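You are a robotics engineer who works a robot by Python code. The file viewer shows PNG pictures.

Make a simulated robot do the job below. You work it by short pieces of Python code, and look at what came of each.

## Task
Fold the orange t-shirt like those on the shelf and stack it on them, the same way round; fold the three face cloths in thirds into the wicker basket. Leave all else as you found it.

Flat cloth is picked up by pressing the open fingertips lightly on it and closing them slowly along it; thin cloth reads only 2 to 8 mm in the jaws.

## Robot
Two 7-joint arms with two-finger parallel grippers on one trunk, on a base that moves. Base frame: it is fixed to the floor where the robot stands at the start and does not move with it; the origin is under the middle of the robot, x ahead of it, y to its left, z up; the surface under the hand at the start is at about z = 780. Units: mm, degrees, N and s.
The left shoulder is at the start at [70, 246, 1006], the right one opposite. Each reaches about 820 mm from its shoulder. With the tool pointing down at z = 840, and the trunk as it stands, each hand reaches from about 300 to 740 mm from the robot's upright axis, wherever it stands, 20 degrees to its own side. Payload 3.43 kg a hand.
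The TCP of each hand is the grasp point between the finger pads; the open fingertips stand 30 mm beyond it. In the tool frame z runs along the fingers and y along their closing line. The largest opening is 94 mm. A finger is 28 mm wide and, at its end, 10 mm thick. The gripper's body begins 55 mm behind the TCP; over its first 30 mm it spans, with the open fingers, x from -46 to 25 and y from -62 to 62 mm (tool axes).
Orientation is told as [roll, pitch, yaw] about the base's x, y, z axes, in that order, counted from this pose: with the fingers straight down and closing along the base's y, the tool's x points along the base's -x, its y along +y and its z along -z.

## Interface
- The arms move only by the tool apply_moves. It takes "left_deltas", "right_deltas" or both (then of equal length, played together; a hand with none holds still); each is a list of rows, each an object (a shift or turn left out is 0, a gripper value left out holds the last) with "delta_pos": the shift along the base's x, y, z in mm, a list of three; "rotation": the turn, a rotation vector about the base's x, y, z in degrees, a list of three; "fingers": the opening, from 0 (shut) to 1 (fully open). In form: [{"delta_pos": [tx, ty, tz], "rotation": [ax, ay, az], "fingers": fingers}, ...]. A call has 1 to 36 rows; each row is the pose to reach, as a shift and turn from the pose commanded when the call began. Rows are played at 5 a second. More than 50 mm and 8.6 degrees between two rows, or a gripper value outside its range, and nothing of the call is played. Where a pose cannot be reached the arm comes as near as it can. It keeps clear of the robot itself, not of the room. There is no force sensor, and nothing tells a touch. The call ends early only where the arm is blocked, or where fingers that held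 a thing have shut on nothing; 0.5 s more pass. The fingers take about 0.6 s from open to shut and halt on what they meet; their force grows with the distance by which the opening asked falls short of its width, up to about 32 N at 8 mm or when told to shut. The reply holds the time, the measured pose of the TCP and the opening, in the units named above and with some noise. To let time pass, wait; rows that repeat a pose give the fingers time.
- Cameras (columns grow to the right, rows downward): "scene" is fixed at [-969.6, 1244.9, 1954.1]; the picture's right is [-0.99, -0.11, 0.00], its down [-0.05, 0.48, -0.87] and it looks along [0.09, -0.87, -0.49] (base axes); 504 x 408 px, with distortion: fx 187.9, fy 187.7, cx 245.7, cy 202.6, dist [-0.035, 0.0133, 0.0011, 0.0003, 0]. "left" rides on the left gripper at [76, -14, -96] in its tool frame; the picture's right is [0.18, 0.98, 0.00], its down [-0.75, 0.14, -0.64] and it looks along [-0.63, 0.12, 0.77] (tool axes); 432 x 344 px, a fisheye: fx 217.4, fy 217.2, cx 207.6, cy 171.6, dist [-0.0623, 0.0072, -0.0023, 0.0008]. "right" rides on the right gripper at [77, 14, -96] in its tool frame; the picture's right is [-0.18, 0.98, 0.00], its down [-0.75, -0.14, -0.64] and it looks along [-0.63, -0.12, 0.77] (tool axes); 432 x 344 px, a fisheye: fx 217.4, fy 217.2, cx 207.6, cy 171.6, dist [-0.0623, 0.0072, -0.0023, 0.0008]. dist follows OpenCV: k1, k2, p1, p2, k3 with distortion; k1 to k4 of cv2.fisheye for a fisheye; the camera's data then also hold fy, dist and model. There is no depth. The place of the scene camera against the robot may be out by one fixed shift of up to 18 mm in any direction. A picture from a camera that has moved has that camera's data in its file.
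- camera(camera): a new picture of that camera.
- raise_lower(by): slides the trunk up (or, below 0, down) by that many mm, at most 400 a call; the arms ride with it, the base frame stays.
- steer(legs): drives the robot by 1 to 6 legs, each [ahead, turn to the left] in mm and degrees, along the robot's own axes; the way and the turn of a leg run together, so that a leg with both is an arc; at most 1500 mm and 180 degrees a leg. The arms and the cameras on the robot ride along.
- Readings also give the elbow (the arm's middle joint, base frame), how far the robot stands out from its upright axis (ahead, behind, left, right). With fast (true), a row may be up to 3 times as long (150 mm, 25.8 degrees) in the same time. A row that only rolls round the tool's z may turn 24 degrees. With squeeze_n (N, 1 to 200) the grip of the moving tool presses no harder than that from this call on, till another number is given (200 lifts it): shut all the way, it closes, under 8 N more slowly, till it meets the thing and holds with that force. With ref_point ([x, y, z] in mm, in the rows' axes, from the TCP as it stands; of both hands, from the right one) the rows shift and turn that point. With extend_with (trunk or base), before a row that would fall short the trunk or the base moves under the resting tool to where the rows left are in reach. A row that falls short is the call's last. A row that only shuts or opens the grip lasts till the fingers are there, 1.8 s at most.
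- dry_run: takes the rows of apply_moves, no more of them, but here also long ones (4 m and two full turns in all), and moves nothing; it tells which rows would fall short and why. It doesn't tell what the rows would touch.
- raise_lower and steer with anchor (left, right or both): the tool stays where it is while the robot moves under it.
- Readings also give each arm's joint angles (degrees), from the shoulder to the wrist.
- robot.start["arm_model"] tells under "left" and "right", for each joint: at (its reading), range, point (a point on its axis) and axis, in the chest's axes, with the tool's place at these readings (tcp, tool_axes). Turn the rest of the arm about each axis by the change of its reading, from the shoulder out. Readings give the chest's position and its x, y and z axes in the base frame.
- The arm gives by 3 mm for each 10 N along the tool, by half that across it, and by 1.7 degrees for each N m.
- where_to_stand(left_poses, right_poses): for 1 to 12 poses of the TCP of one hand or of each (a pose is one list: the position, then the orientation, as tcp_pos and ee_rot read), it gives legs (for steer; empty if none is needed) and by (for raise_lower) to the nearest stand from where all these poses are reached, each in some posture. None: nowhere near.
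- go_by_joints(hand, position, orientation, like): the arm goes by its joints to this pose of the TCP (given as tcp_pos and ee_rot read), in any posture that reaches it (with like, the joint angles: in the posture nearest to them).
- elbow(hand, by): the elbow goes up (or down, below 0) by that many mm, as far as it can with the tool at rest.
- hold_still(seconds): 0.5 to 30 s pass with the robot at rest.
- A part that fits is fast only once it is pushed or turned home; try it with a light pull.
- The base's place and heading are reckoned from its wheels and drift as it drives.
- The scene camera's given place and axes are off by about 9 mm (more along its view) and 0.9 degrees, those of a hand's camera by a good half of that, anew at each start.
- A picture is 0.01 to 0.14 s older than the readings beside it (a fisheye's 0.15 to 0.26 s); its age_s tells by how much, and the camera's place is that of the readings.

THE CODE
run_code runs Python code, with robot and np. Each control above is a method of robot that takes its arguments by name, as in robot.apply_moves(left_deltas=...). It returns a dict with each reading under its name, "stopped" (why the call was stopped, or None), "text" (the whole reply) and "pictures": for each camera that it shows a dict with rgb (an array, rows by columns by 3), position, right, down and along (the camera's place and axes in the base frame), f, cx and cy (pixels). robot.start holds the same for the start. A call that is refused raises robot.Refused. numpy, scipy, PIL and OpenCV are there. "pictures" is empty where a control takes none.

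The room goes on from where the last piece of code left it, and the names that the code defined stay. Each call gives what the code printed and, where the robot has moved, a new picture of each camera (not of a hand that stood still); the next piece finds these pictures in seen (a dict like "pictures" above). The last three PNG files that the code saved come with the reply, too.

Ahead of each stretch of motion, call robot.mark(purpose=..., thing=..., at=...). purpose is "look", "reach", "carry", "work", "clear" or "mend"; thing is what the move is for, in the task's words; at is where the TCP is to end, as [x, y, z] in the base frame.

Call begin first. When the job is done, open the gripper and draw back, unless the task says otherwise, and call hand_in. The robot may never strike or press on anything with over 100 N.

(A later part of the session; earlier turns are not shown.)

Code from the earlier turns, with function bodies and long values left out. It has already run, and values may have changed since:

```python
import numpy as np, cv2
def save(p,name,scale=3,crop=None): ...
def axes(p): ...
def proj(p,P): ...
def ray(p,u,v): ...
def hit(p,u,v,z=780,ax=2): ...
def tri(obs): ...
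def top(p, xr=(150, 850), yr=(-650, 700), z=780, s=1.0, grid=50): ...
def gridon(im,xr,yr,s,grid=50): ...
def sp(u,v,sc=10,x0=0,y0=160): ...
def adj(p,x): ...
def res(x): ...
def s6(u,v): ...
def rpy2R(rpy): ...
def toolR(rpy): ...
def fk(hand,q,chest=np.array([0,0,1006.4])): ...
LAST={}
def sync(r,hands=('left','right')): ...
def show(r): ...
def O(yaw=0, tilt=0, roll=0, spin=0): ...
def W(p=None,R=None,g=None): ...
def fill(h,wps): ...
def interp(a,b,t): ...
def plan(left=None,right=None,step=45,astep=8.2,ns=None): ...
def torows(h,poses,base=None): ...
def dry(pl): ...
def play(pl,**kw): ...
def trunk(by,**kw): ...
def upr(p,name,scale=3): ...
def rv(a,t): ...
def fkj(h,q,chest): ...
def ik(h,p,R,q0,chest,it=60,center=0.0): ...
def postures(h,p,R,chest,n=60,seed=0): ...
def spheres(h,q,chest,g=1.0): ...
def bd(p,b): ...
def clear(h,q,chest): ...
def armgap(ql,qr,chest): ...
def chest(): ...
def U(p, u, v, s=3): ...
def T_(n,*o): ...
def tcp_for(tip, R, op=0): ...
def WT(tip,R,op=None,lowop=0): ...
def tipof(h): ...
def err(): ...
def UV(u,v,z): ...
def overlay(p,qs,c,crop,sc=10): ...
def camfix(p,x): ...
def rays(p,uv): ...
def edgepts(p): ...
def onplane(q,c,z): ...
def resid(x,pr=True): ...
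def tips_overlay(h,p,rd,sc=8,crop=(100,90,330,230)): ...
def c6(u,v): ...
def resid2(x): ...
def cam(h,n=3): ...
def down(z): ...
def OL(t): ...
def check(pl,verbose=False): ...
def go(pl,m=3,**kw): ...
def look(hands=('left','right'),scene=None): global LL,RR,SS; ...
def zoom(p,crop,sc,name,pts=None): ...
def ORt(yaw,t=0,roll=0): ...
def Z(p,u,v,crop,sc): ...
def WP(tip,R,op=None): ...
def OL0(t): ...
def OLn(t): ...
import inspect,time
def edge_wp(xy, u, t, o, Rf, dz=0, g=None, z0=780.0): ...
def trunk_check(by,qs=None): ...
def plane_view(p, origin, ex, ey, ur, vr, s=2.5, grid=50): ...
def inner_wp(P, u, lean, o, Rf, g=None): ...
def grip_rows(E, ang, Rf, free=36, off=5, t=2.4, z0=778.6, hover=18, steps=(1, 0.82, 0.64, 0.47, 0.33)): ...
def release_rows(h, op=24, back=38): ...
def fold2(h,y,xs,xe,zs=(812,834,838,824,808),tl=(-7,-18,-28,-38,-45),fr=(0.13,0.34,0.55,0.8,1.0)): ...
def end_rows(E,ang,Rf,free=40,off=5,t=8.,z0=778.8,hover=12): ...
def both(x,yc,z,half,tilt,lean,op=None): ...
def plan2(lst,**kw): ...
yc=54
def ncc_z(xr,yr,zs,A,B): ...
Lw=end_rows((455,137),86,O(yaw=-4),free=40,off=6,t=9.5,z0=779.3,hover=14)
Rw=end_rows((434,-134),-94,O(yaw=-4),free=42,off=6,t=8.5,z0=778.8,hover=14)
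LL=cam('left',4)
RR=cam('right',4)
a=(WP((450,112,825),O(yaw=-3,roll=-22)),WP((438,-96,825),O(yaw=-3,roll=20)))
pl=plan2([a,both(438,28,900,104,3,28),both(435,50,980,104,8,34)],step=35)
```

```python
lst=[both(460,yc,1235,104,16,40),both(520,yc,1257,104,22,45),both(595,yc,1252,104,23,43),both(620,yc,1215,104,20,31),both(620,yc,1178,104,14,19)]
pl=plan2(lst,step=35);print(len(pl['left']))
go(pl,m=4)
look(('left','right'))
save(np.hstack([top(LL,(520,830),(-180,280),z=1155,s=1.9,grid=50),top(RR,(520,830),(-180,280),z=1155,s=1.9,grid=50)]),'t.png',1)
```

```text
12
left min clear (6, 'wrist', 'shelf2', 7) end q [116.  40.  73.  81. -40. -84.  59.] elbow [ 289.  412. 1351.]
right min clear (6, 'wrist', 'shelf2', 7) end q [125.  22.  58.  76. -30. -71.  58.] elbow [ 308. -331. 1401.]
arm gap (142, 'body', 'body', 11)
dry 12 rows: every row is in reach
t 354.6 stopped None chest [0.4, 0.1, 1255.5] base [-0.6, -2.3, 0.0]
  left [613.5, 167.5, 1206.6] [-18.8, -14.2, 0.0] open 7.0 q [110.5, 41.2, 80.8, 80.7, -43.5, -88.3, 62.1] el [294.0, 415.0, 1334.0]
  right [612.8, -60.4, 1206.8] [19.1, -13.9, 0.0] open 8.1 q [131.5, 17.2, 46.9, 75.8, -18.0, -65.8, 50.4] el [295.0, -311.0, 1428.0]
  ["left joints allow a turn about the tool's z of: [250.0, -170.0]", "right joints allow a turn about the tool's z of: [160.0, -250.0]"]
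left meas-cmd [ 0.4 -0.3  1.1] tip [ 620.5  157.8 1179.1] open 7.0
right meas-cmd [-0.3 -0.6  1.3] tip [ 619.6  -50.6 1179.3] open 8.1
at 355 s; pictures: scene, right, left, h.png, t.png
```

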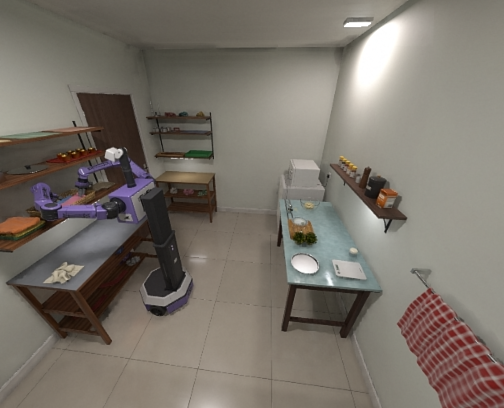

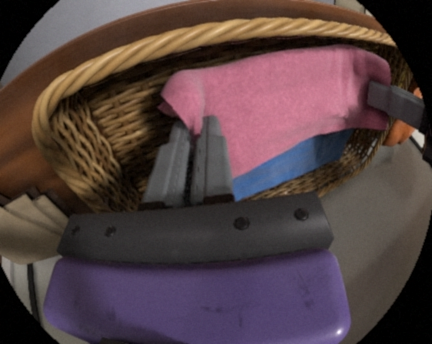

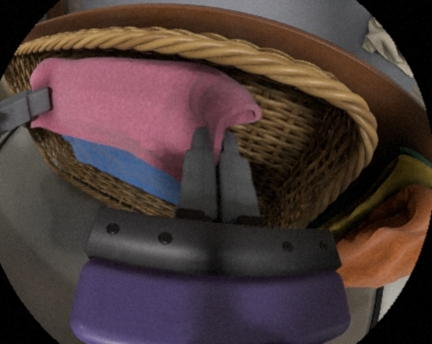

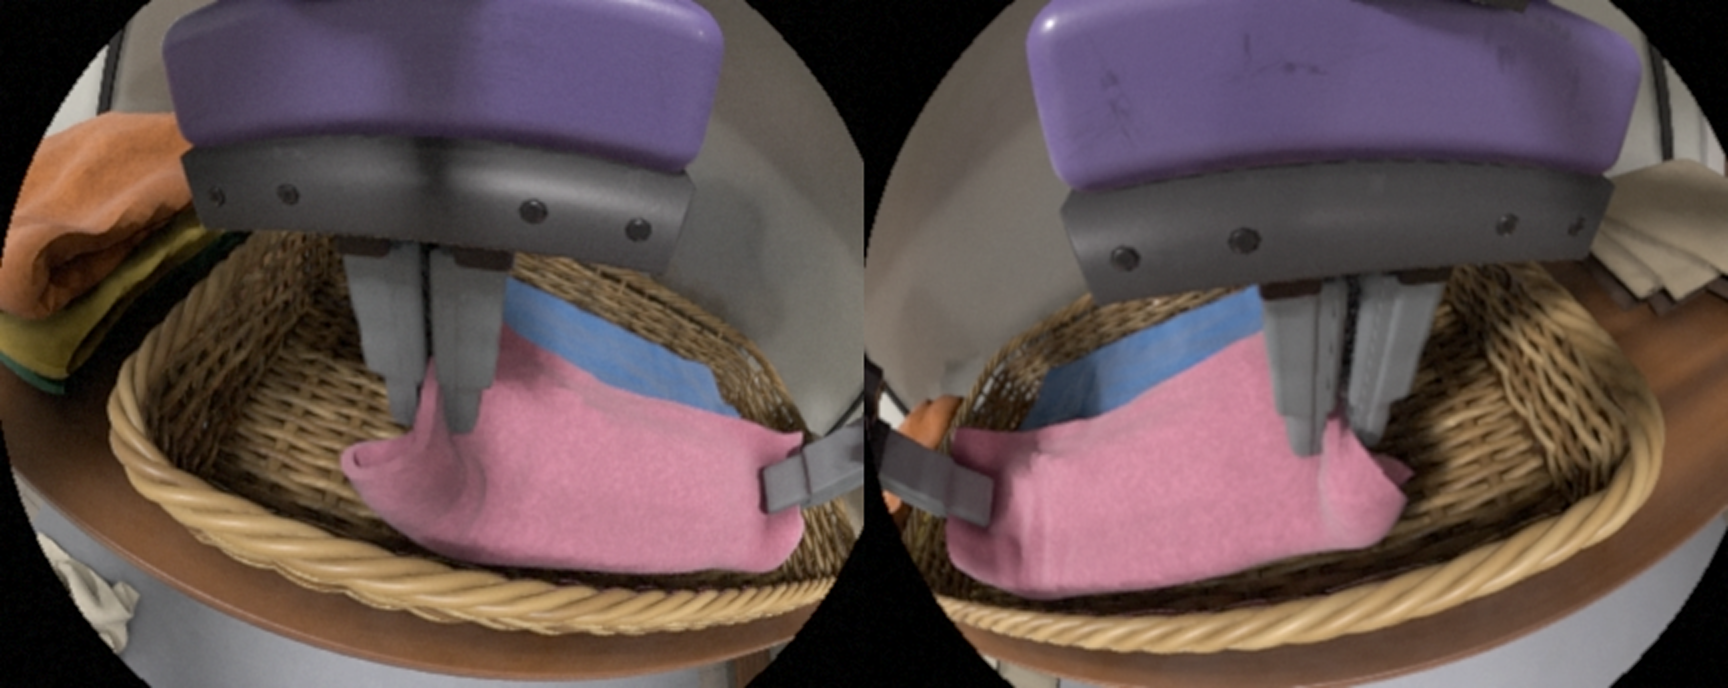

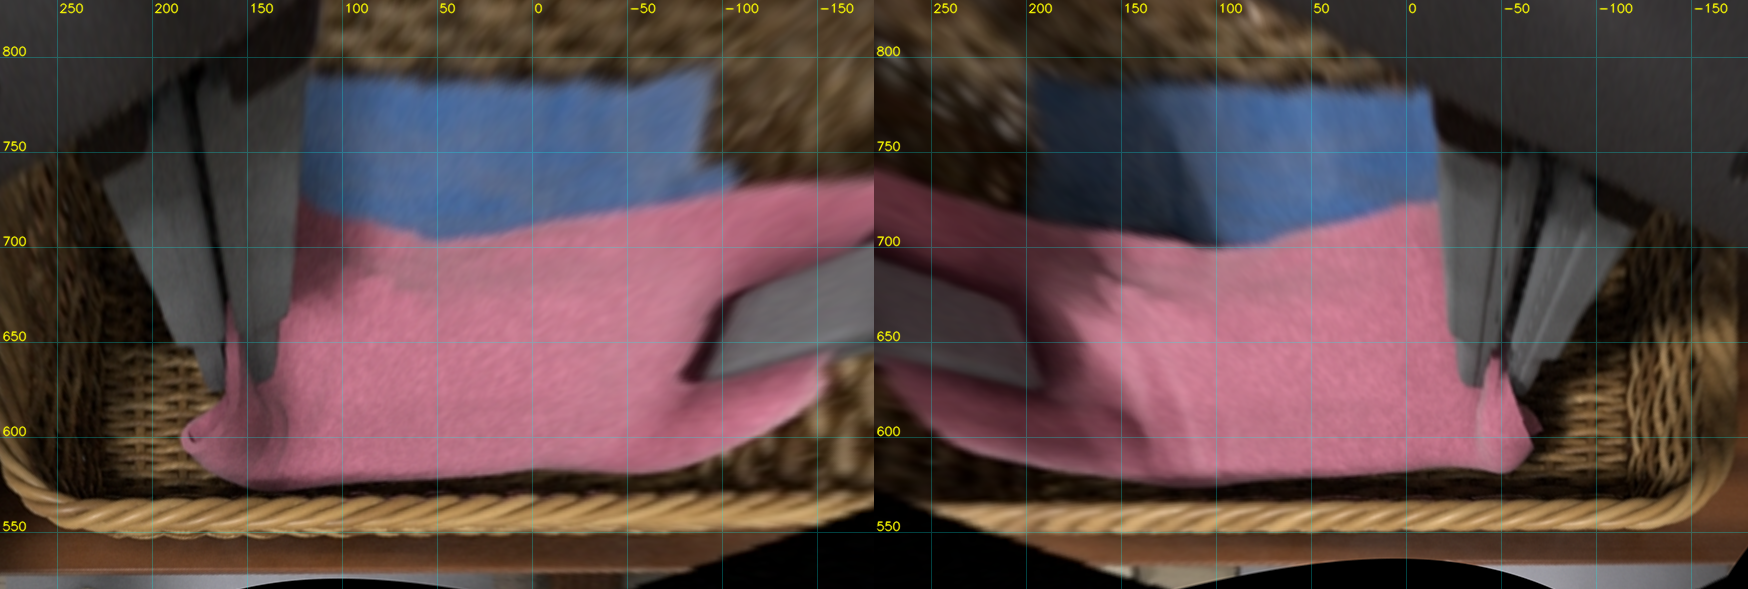

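```python
lst=[both(618,yc,1151,105,7,14),both(618,yc,1149,115,7,13,30),both(616,yc,1170,125,9,13,30),both(606,yc,1212,127,20,25,34)]
pl=plan2(lst,step=25);print(len(pl['left']))
go(pl,m=3)
look(('left','right'))
save(np.hstack([top(LL,(520,830),(-180,280),z=1150,s=1.9,grid=50),top(RR,(520,830),(-180,280),z=1150,s=1.9,grid=50)]),'t.png',1)
```

```text
6
left min clear (7, 'wrist', 'shelf2', 5) end q [115.  51.  80.  88. -42. -82.  56.] elbow [ 260.  452. 1337.]
right min clear (7, 'wrist', 'shelf2', 5) end q [134.  29.  52.  87. -27. -60.  49.] elbow [ 271. -368. 1427.]
arm gap (125, 'body', 'body', 1)
dry 6 rows: every row is in reach
t 356.9 stopped None chest [0.1, -0.0, 1254.4] base [-0.6, -2.3, 0.0]
  left [596.7, 194.1, 1238.8] [-24.9, -20.2, 0.0] open 34.0 q [111.7, 50.9, 84.1, 88.3, -43.9, -84.0, 57.2] el [262.0, 452.0, 1328.0]
  right [596.0, -85.9, 1239.3] [24.9, -20.1, -0.1] open 34.0 q [137.1, 27.7, 48.0, 86.6, -23.0, -58.7, 46.9] el [266.0, -361.0, 1436.0]
  ["left joints allow a turn about the tool's z of: [250.0, -180.0]", "right joints allow a turn about the tool's z of: [170.0, -250.0]"]
left meas-cmd [-0.   0.4  1.3] tip [ 606.1  181.5 1213.3] open 34.0
right meas-cmd [-0.7 -0.2  1.8] tip [ 605.4  -73.3 1213.7] open 34.0
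at 357 s; pictures: scene, right, left, h.png, t.png
```

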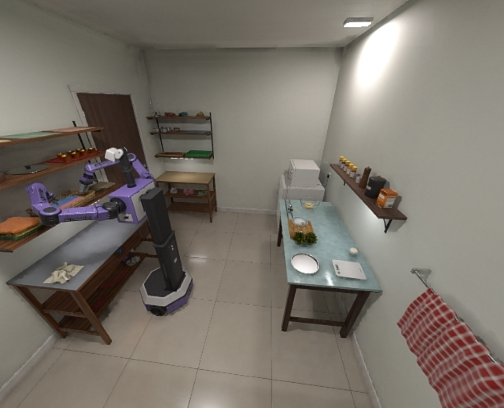

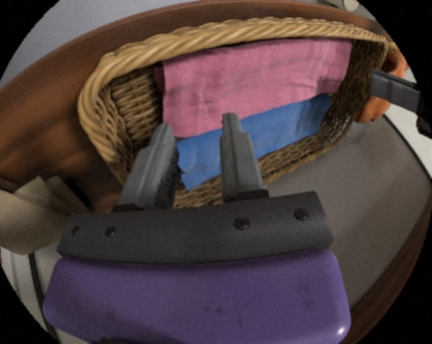

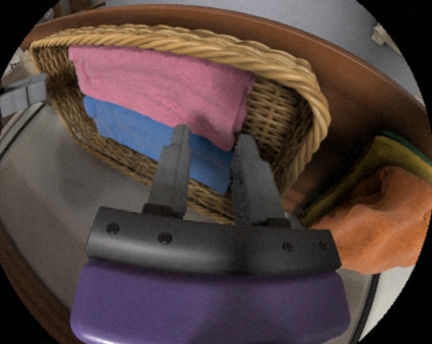

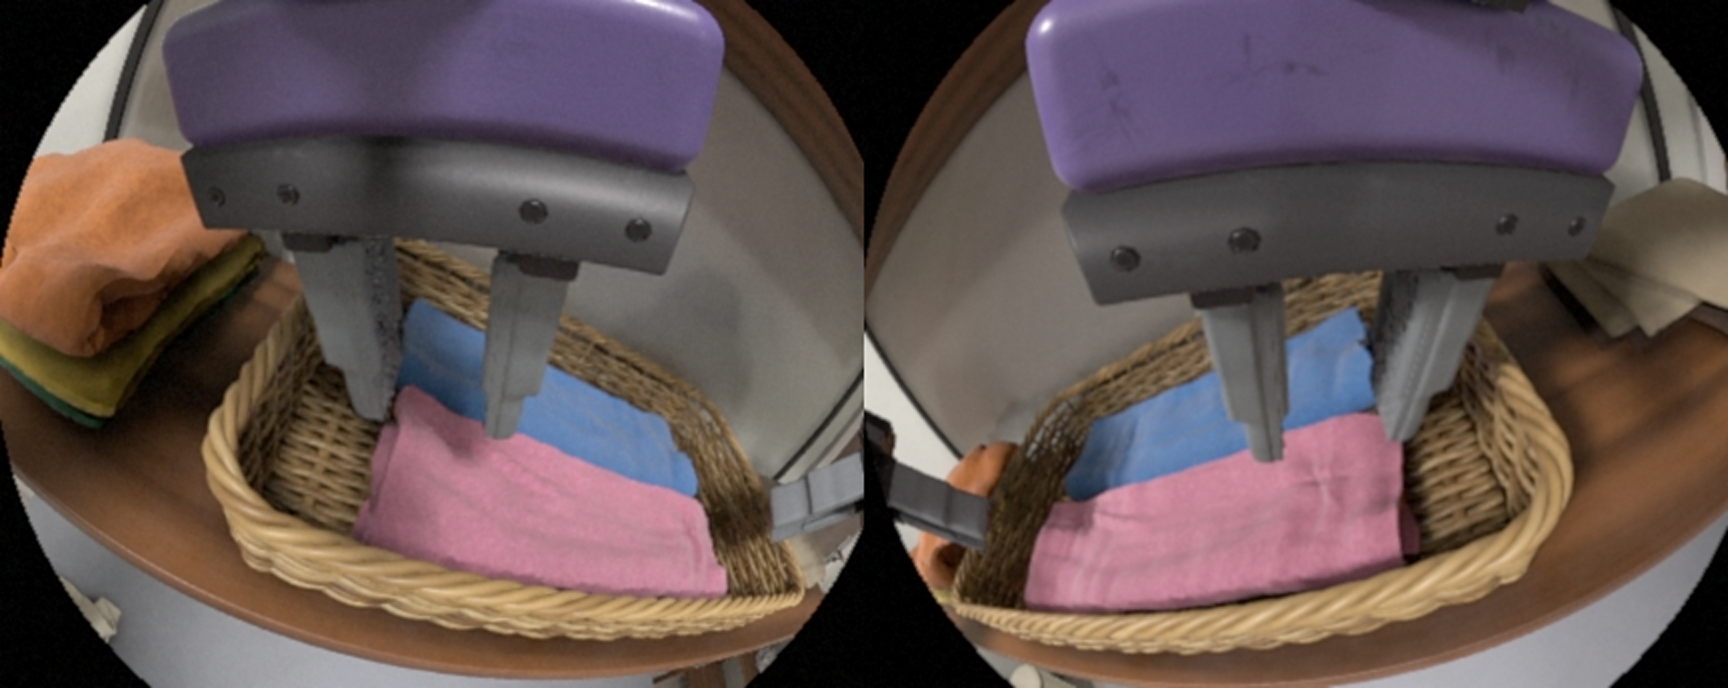

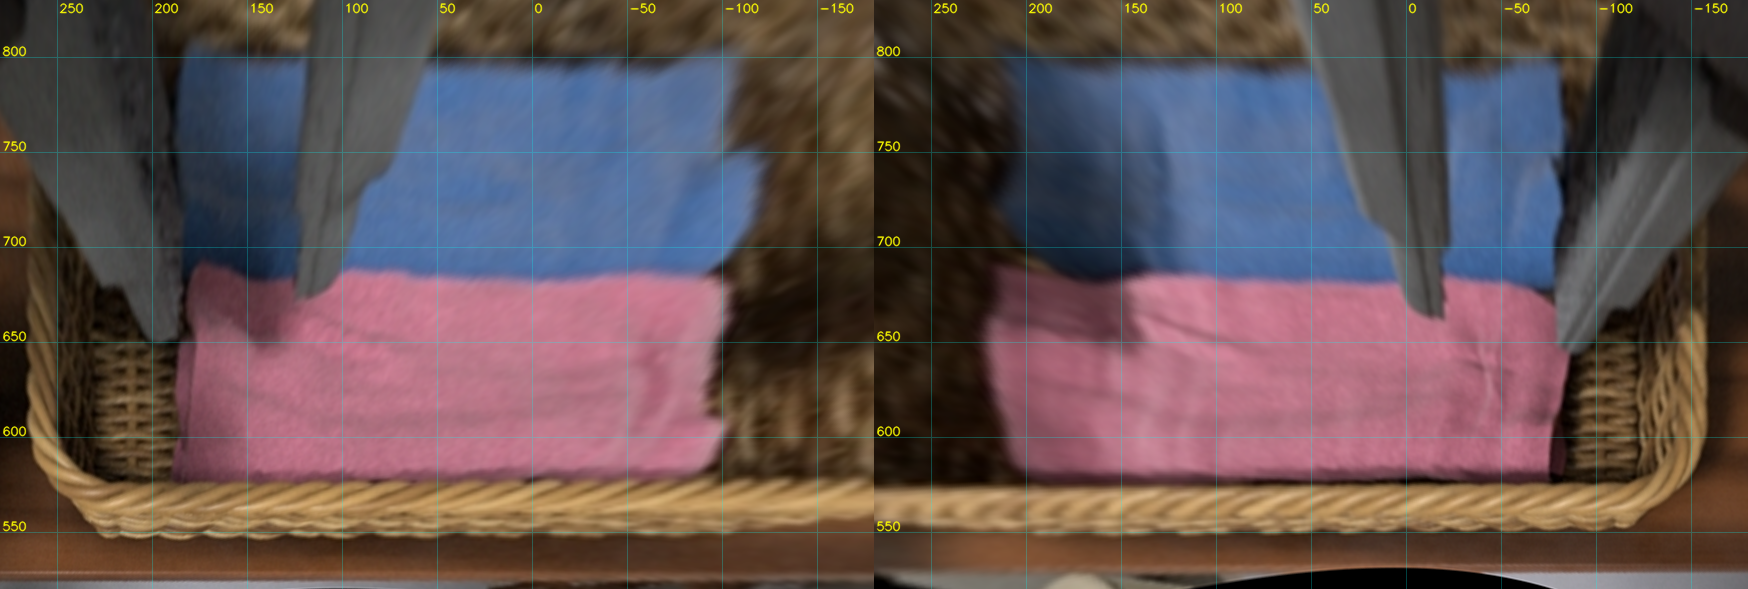

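```python
lst=[both(560,yc,1240,128,26,34,38),both(480,yc+10,1232,135,20,28,40)]
Lw=[a for a,b in lst]+[WP((415,300,1150),O(tilt=10,roll=-12),40),WP((400,375,1065),O(tilt=10,roll=-2),42)]
Rw=[b for a,b in lst]+[WP((410,-100,1160),O(tilt=10,roll=20),40),WP((385,-120,1085),O(tilt=3,roll=16),42)]
pl=plan(left=Lw,right=Rw,step=48,astep=8.4);print(len(pl['left']))
robot.mark(purpose='reach',thing='cream face cloth',at=[402,385,812])
go(pl,m=5)
if trunk_check(-178)>20: trunk(-178)
look(('left',))
save(top(LL,(340,620),(310,580),z=784,s=3.3,grid=50),'t.png',1)
```

```text
10
left min clear (9, 'wrist', 'shelf2', 0) end q [ 113.   97.   73.  129.  -59. -105.   66.] elbow [  66.  537. 1243.]
right min clear (9, 'wrist', 'shelf2', 0) end q [136.  53.  51. 131. -47. -68.  82.] elbow [ 216. -465. 1379.]
arm gap (229, 'body', 'body', 0)
dry 10 rows: every row is in reach
t 359.8 stopped None chest [0.2, 0.1, 1255.4] base [-0.6, -2.3, 0.0]
  left [394.6, 376.0, 1095.9] [-2.1, -10.4, 0.0] open 41.0 q [114.8, 97.6, 71.6, 129.6, -59.2, -105.2, 65.5] el [65.0, 537.0, 1243.0]
  right [383.0, -128.9, 1114.8] [16.0, -2.8, 0.4] open 43.2 q [152.2, 41.5, 33.8, 131.4, -36.1, -53.9, 67.6] el [198.0, -426.0, 1446.0]
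  ["left joints allow a turn about the tool's z of: [240.0, -100.0]", "right joints allow a turn about the tool's z of: [160.0, -270.0]"]
left meas-cmd [-0.2 -0.   1.4] tip [ 400.   374.9 1066.4] open 41.0
right meas-cmd [-0.5 -0.6  1. ] tip [ 384.4 -120.6 1086. ] open 43.2
left (104, 'body', 'shelf1', -64)
right (99, 'wrist', 'shelf1', -178)
t 362.5 stopped None chest [-0.0, 0.1, 1077.1] base [-0.6, -2.3, 0.0]
  left [394.2, 376.2, 918.6] [-2.1, -10.4, 0.0] open 41.0 q [110.7, 97.4, 75.6, 129.6, -59.0, -104.7, 65.3] el [64.0, 537.0, 1067.0]
  right [383.3, -128.4, 938.3] [16.0, -2.9, 0.4] open 43.2 q [152.2, 41.7, 34.2, 131.2, -36.0, -54.4, 67.9] el [198.0, -426.0, 1267.0]
at 362 s; pictures: scene, right, left, h.png, t.png
```

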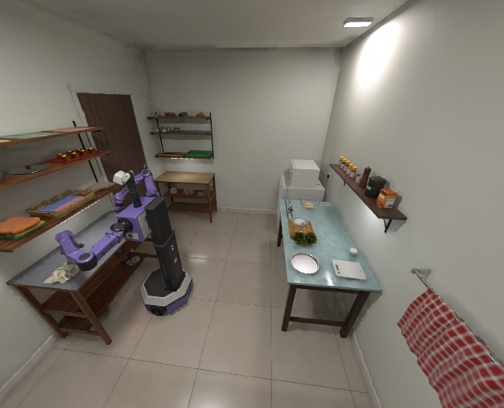

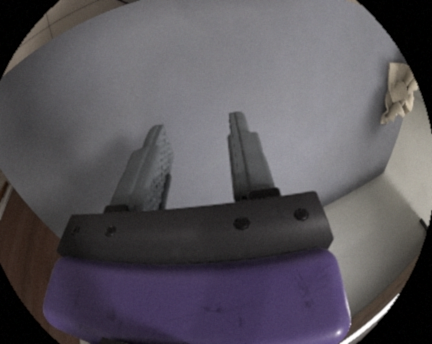

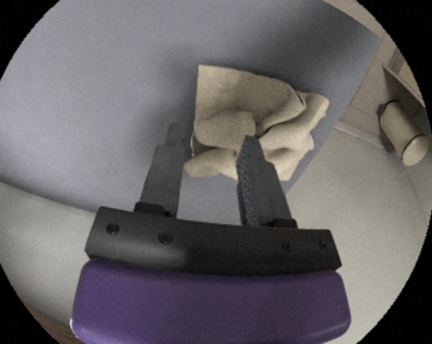

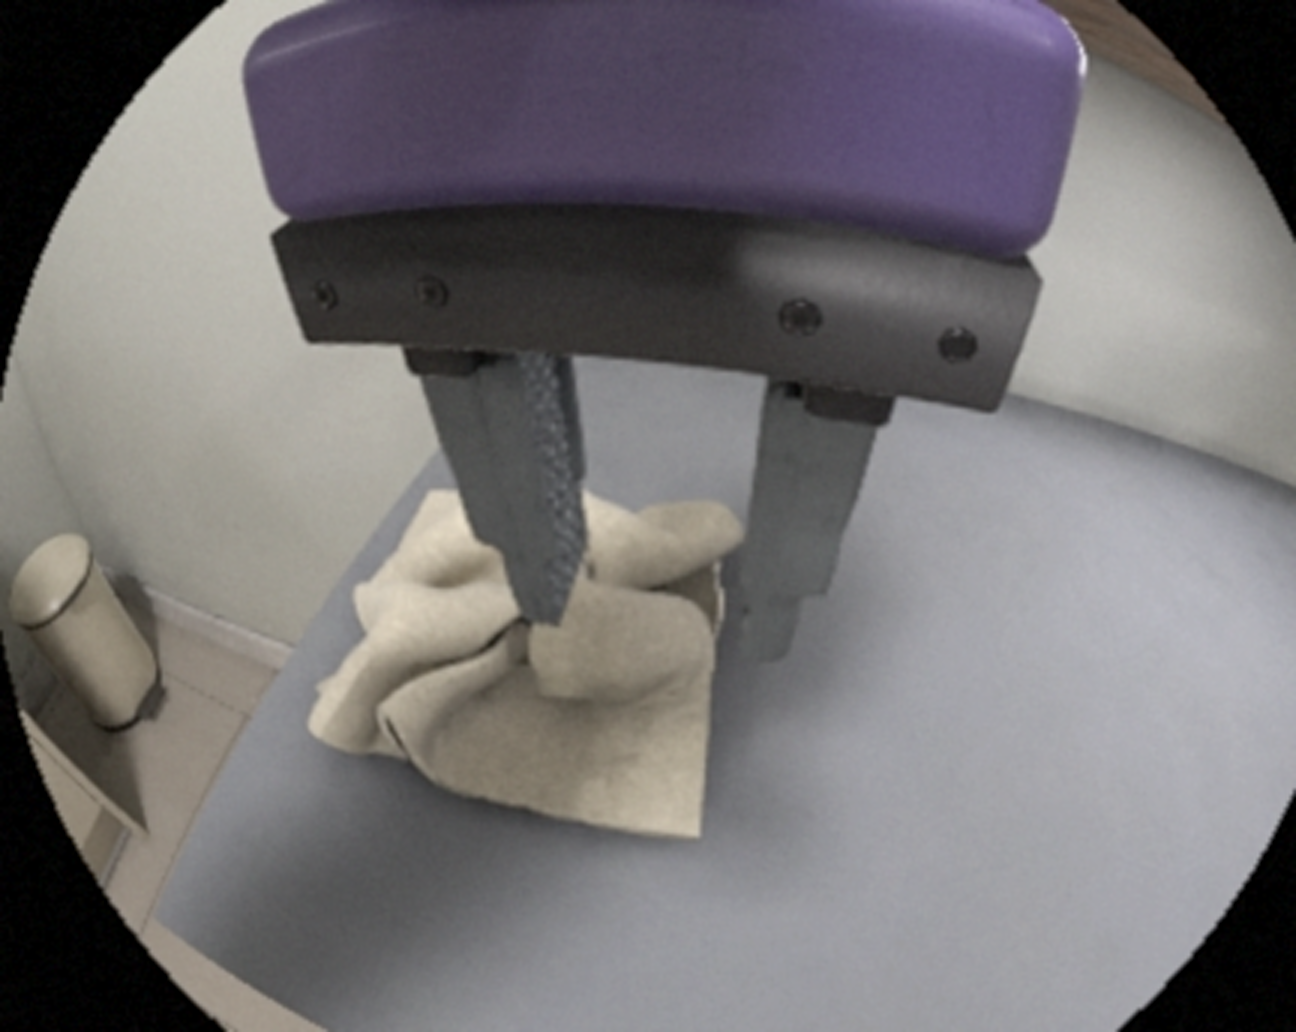

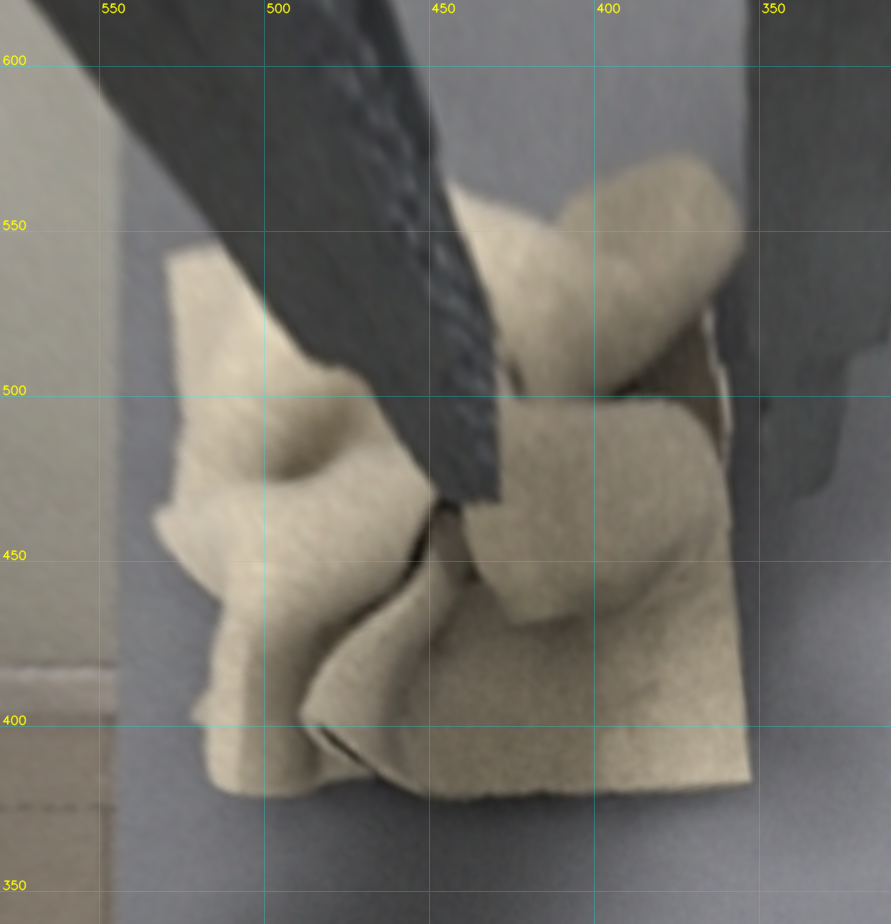

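```python
Lw=grip_rows((382,369),180,O(spin=90),free=36,off=7,t=2.5,z0=779.2,hover=24)
pl=plan(left=Lw,astep=8.4);print(len(pl['left']))
go(pl,m=8)
LL=cam('left',4);zoom(LL,(130,130,310,290),5,'a.png')
```

```text
17
left min clear (79, 'body', 'table', 15) end q [101.  85.  66. 120. -71. -90. 152.] elbow [ 123.  533. 1075.]
arm gap (353, 'cam', 'body', 8)
dry 17 rows: every row is in reach
t 366.5 stopped None chest [-1.5, -0.5, 1077.1] base [-0.6, -2.3, 0.0]
  left [412.9, 368.3, 812.9] [-2.2, 0.2, 90.1] open 5.4 q [102.1, 85.1, 64.5, 119.7, -70.1, -90.6, 152.2] el [123.0, 532.0, 1075.0]
  right [382.0, -128.8, 937.8] [16.0, -3.0, 0.4] open 43.2 q [152.1, 41.6, 34.1, 131.2, -36.1, -54.1, 67.9] el [198.0, -426.0, 1267.0]
  ["left joints allow a turn about the tool's z of: [320.0, -20.0]"]
left meas-cmd [-1.8 -0.7  1.8] tip [414.1 368.2 782.9] open 5.4
right meas-cmd [-1.3 -0.4 -0.5] tip [ 383.5 -120.5  909. ] open 43.2
at 366 s; pictures: scene, left, a.png
```

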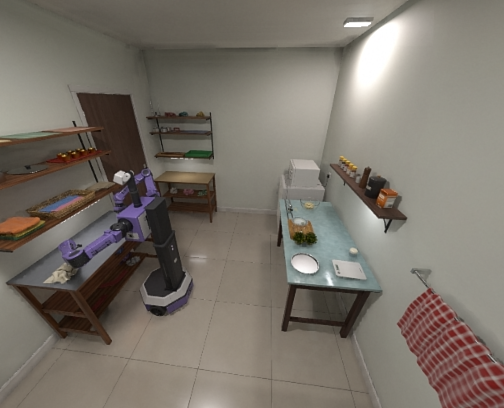

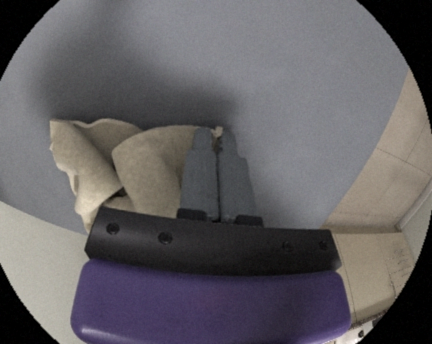

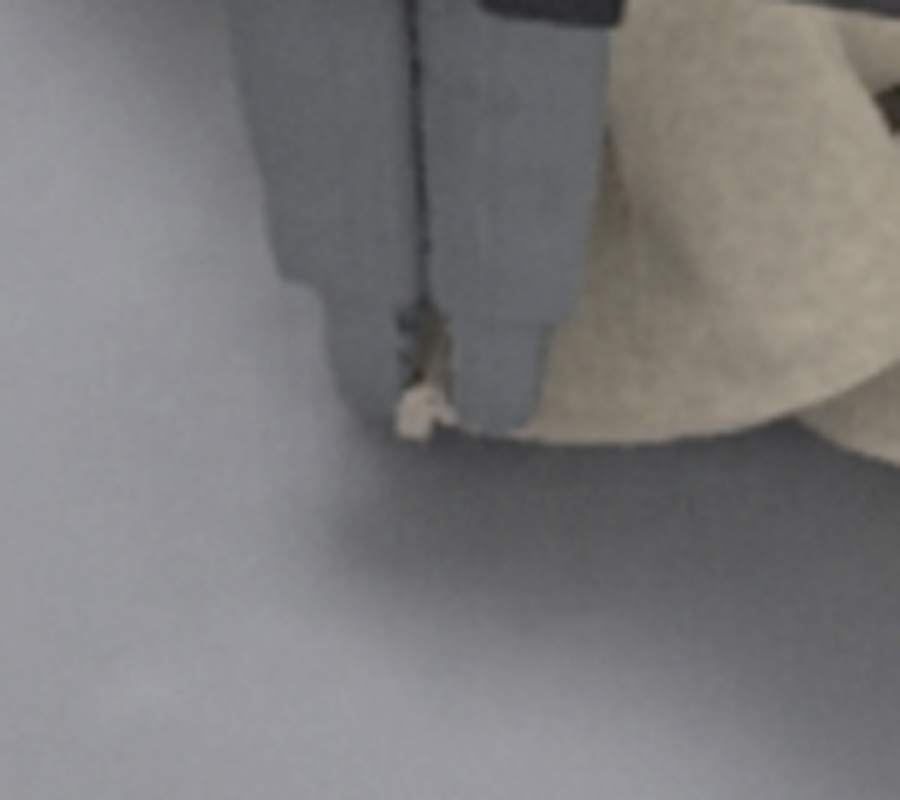

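```python
Lw=[WP((412,335,905),O(spin=86)),WP((385,215,1085),O(roll=-6,spin=68)),WP((345,40,1160),O(roll=-13,spin=50)),WP((325,-65,1160),O(roll=-16,spin=40))]
Rw=[WP((388,-170,925),O(tilt=3,roll=16,spin=22),42),WP((395,-240,945),O(tilt=4,roll=18,spin=50),42),WP((402,-310,955),O(tilt=5,roll=20,spin=75),42),WP((405,-340,955),O(tilt=5,roll=20,spin=85),42)]
pl=plan(left=Lw,right=Rw,step=38,astep=8.2);print(len(pl['left']))
robot.mark(purpose='carry',thing='cream face cloth',at=[325,-57,1189])
go(pl,m=10)
time.sleep(3)
LL=cam('left',1);RR=cam('right',1);SS=cam('scene',2)
zoom(LL,(130,130,310,330),5,'a.png');zoom(RR,(20,60,260,300),4,'b.png');save(SS,'s.png',12,(75,185,145,255))
```

```text
19
left min clear (61, 'body', 'shelf1', 5) end q [150.  18.  78.  96.   0. -95. 142.] elbow [ 214.  309. 1321.]
right min clear (71, 'body', 'shelf1', 14) end q [ 123.   93.   72.  119.  -33. -110.  -21.] elbow [  86. -537. 1078.]
arm gap (271, 'body', 'wrist', 18)
dry 19 rows: every row is in reach
t 371.0 stopped None chest [0.1, 0.1, 1077.4] base [-0.6, -2.3, 0.0]
  left [325.0, -57.1, 1188.1] [-12.1, 10.4, 38.7] open 5.4 q [141.9, 19.1, 86.8, 95.8, -5.6, -99.7, 149.7] el [246.0, 313.0, 1300.0]
  right [402.6, -350.1, 982.0] [-3.3, -20.4, 86.4] open 43.2 q [153.3, 94.3, 42.8, 119.1, -33.0, -112.6, -19.2] el [89.0, -537.0, 1066.0]
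  ["left joints allow a turn about the tool's z of: [360.0, -50.0]", "right joints allow a turn about the tool's z of: [190.0, -150.0]"]
left meas-cmd [ 0.  -0.4 -0.7] tip [ 324.8  -65.3 1159.2] open 5.4
right meas-cmd [ 0.1  0.2 -1.1] tip [ 405.  -339.8  953.9] open 43.2
at 376 s; pictures: scene, right, left, a.png, b.png, s.png
```

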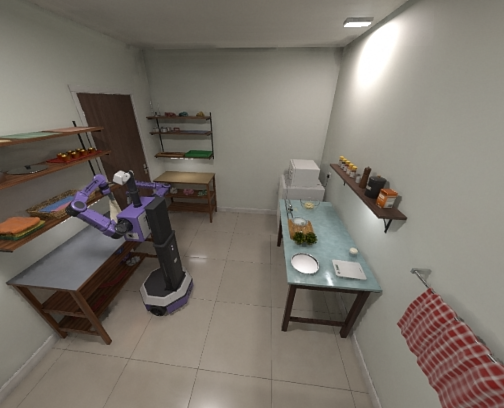

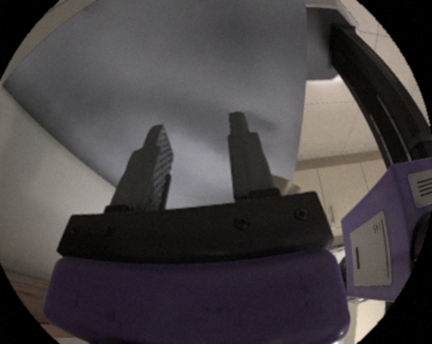

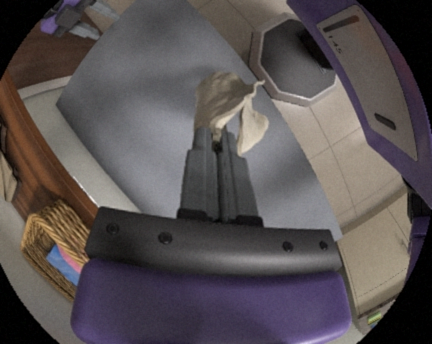

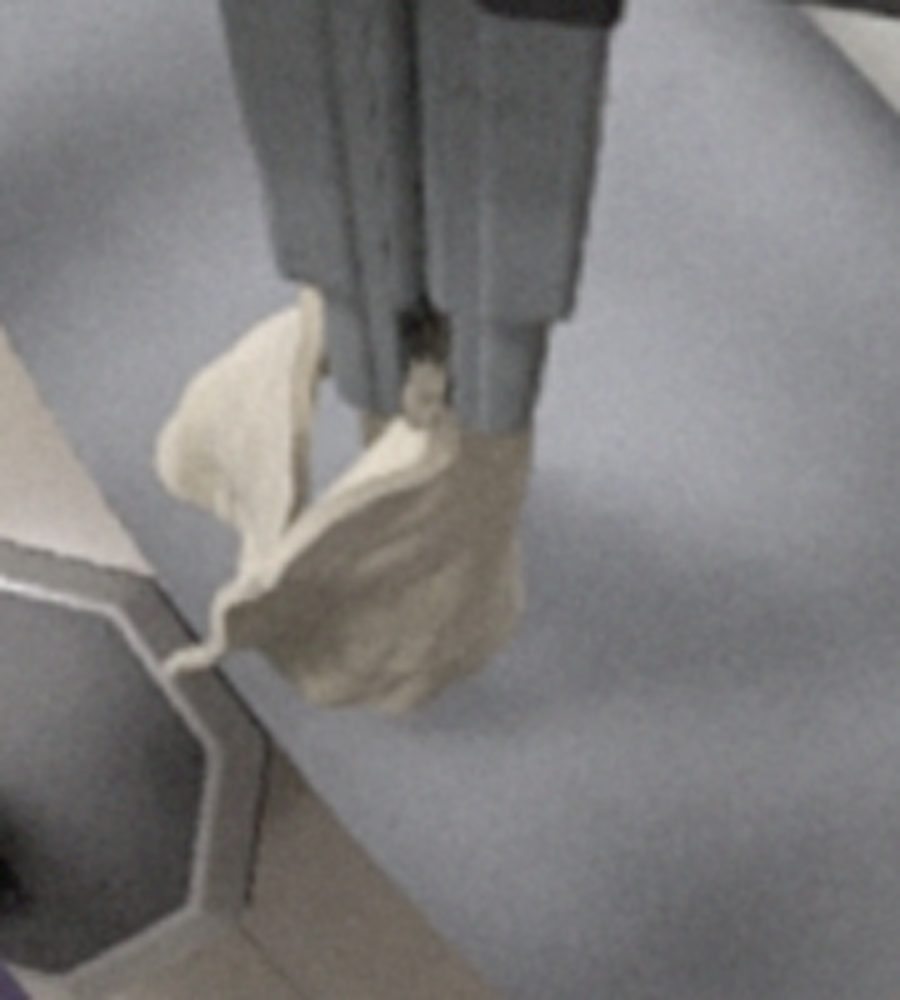

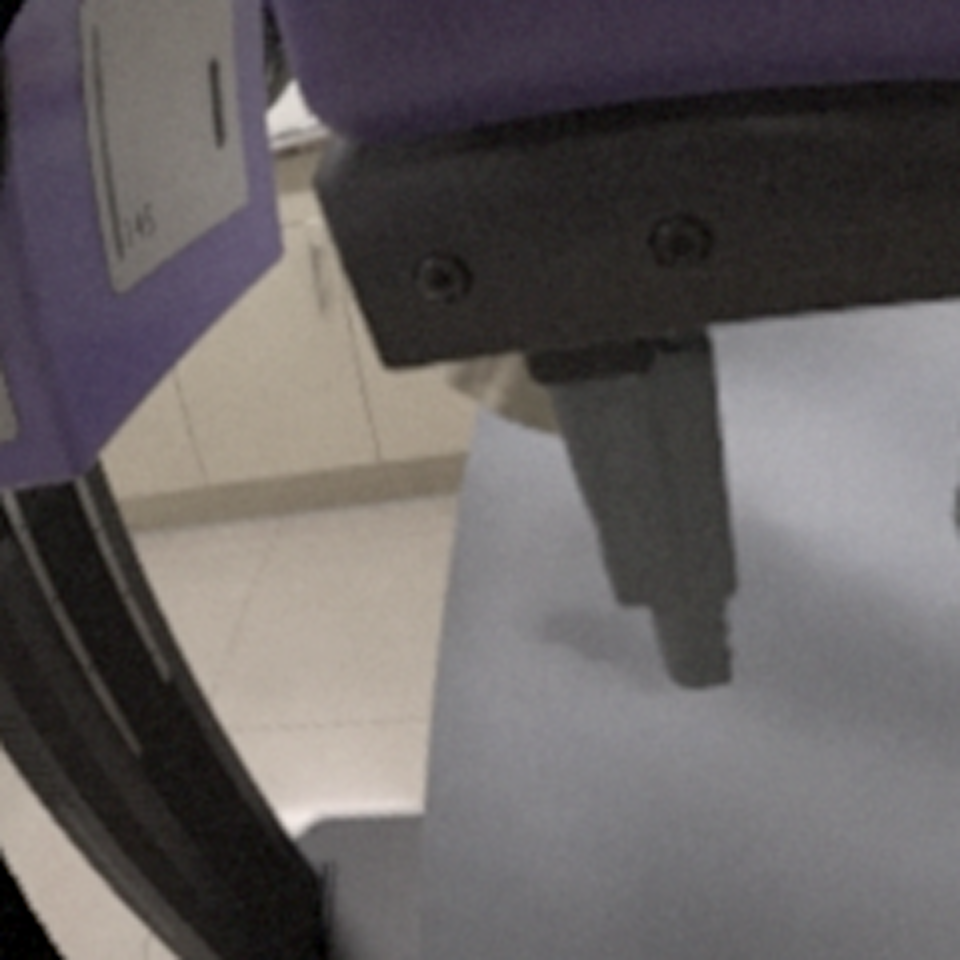

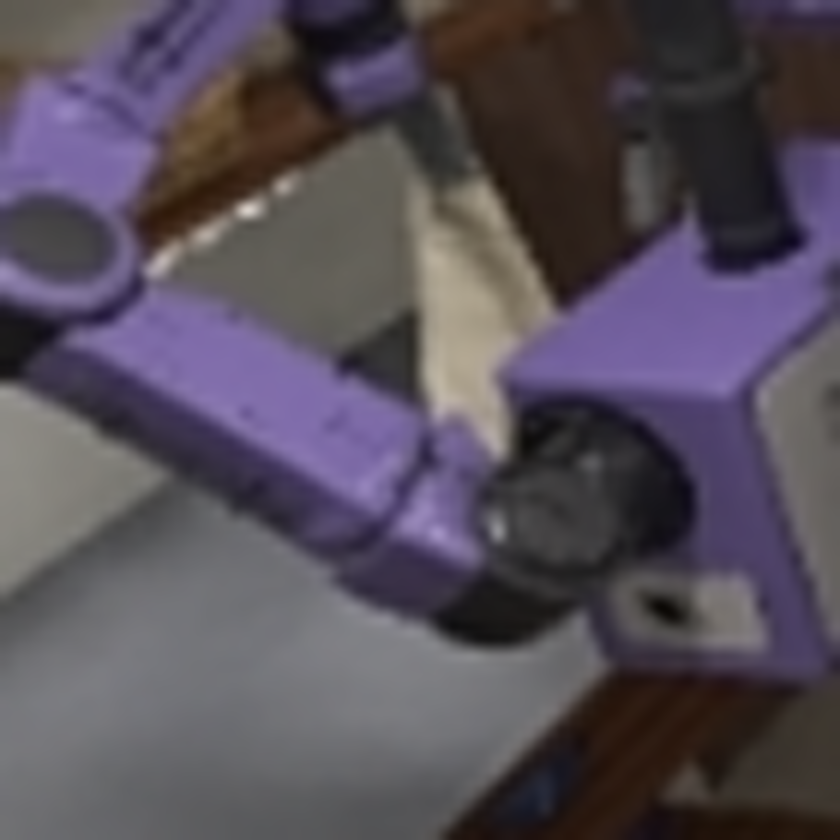

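```python
LL=cam('left',1);cr=(130,130,310,330);zoom(LL,(140,170,260,290),8,'a.png')
print(LL['position'])
for nm,uv in [('B',(168,672)),('junction',(250,590)),('lobe D',(160,460)),('lobe B',(400,712)),('back',(520,600))]:
    print(nm,[hit(*Z(LL,*uv,cr,5),z).round() for z in (930,890,850)])
save(top(LL,(200,450),(-200,50),z=890,s=3.5,grid=50),'t.png',1)
```

```text
[ 273.58550828  -94.34468104 1304.47943375]
B [array([251., -61., 930.]), array([249., -58., 890.]), array([246., -54., 850.])]
junction [array([292., -53., 930.]), array([294., -49., 890.]), array([296., -44., 850.])]
lobe D [array([292.,   3., 930.]), array([294.,  13., 890.]), array([296.,  23., 850.])]
lobe B [array([ 307., -117.,  930.]), array([ 311., -120.,  890.]), array([ 315., -122.,  850.])]
back [array([ 366., -111.,  930.]), array([ 376., -113.,  890.]), array([ 386., -114.,  850.])]
at 381 s; pictures: a.png, t.png
```

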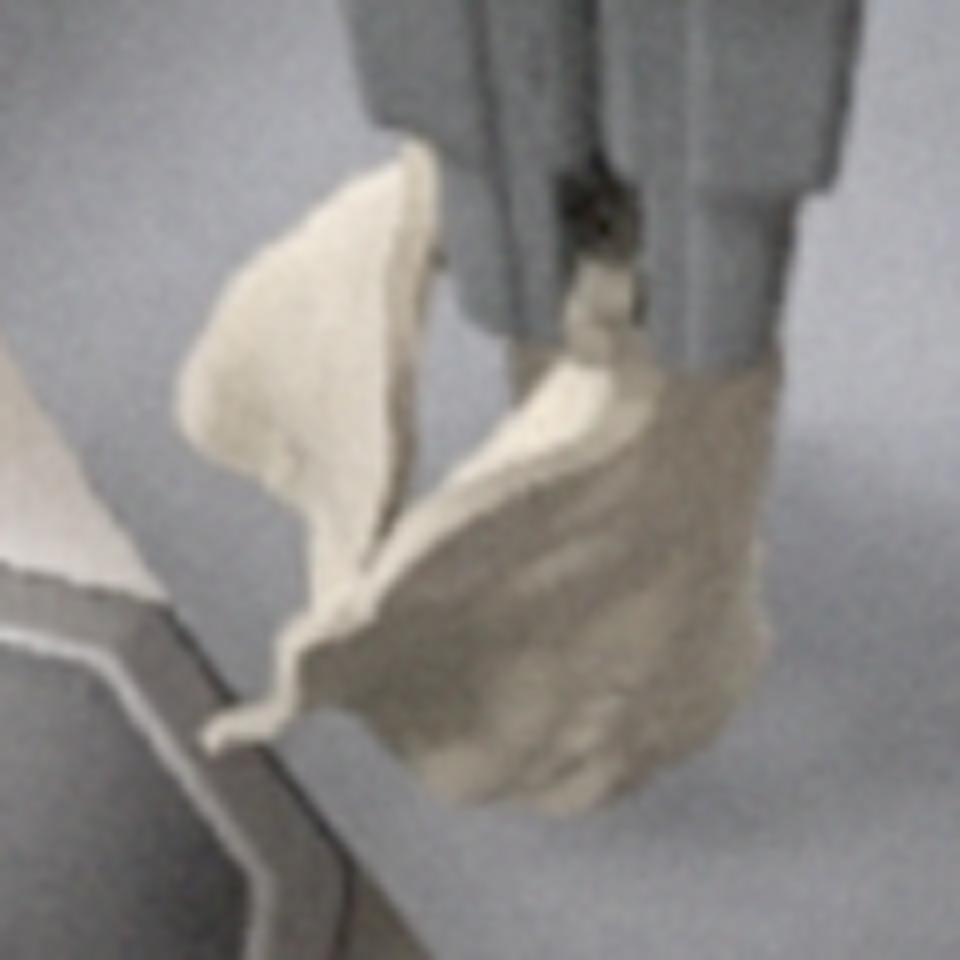

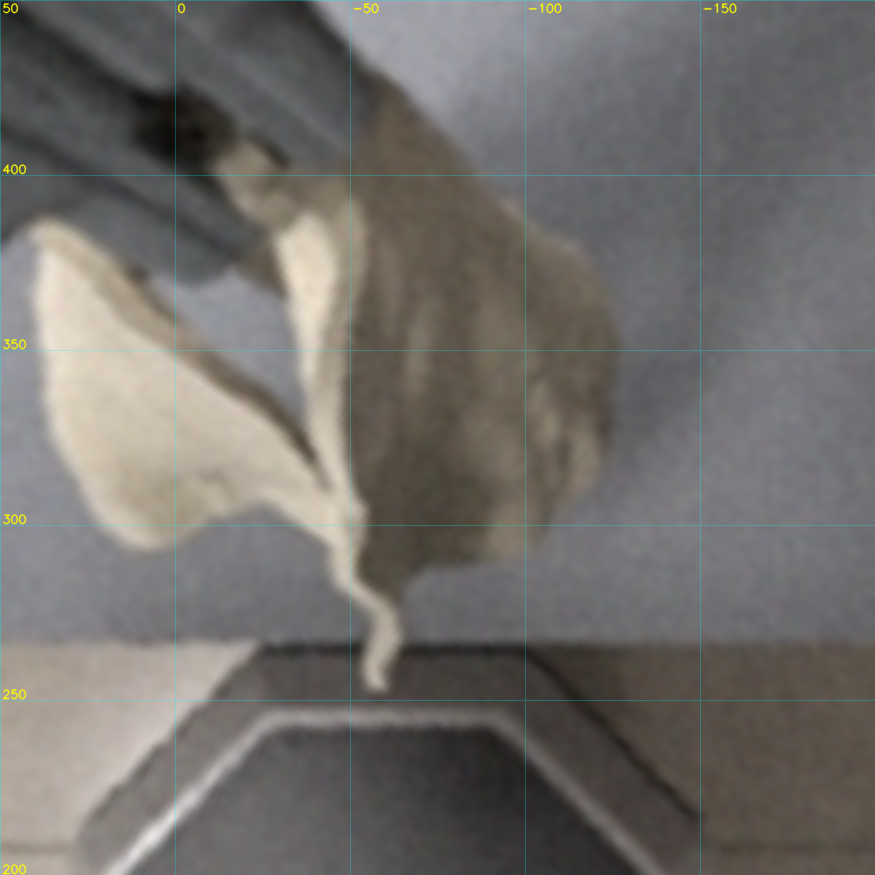

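```python
Lw=[WP((318,50,1160),O(roll=-10,spin=15)),WP((316,150,1156),O(roll=-4,spin=-5)),WP((326,146,1130),O(roll=-3,spin=-7)),WP((458,14,945),O(tilt=5,roll=-6,spin=-12))]
pl=plan(left=Lw,step=30,astep=8.2);print(len(pl['left']))
robot.mark(purpose='work',thing='cream face cloth',at=[555,-85,820])
go(pl,m=10)
look(('left','right'))
save(top(LL,(250,640),(-150,280),z=784,s=2.1,grid=50),'t.png',1)
```

```text
18
left min clear (39, 'wrist', 'bk_front', 17) end q [116.  26.  77. 104. -44. -91.  89.] elbow [ 318.  349. 1190.]
arm gap (283, 'body', 'body', 17)
dry 18 rows: every row is in reach
t 384.9 stopped None chest [-0.0, -0.0, 1076.4] base [-0.6, -2.3, 0.0]
  left [455.6, 16.8, 973.6] [-4.6, -5.7, -11.9] open 5.1 q [100.4, 27.4, 92.8, 103.4, -48.2, -107.4, 98.8] el [336.0, 353.0, 1127.0]
  right [402.5, -350.3, 981.9] [-3.3, -20.4, 86.4] open 43.2 q [153.4, 94.2, 42.8, 119.1, -32.9, -112.7, -19.1] el [89.0, -537.0, 1066.0]
  ["left joints allow a turn about the tool's z of: [300.0, -150.0]"]
left meas-cmd [ 0.2 -0.3 -1.1] tip [458.   13.8 943.8] open 5.1
right meas-cmd [-0.  -0.  -1.2] tip [ 404.9 -340.   953.8] open 43.2
at 385 s; pictures: scene, left, h.png, t.png
```

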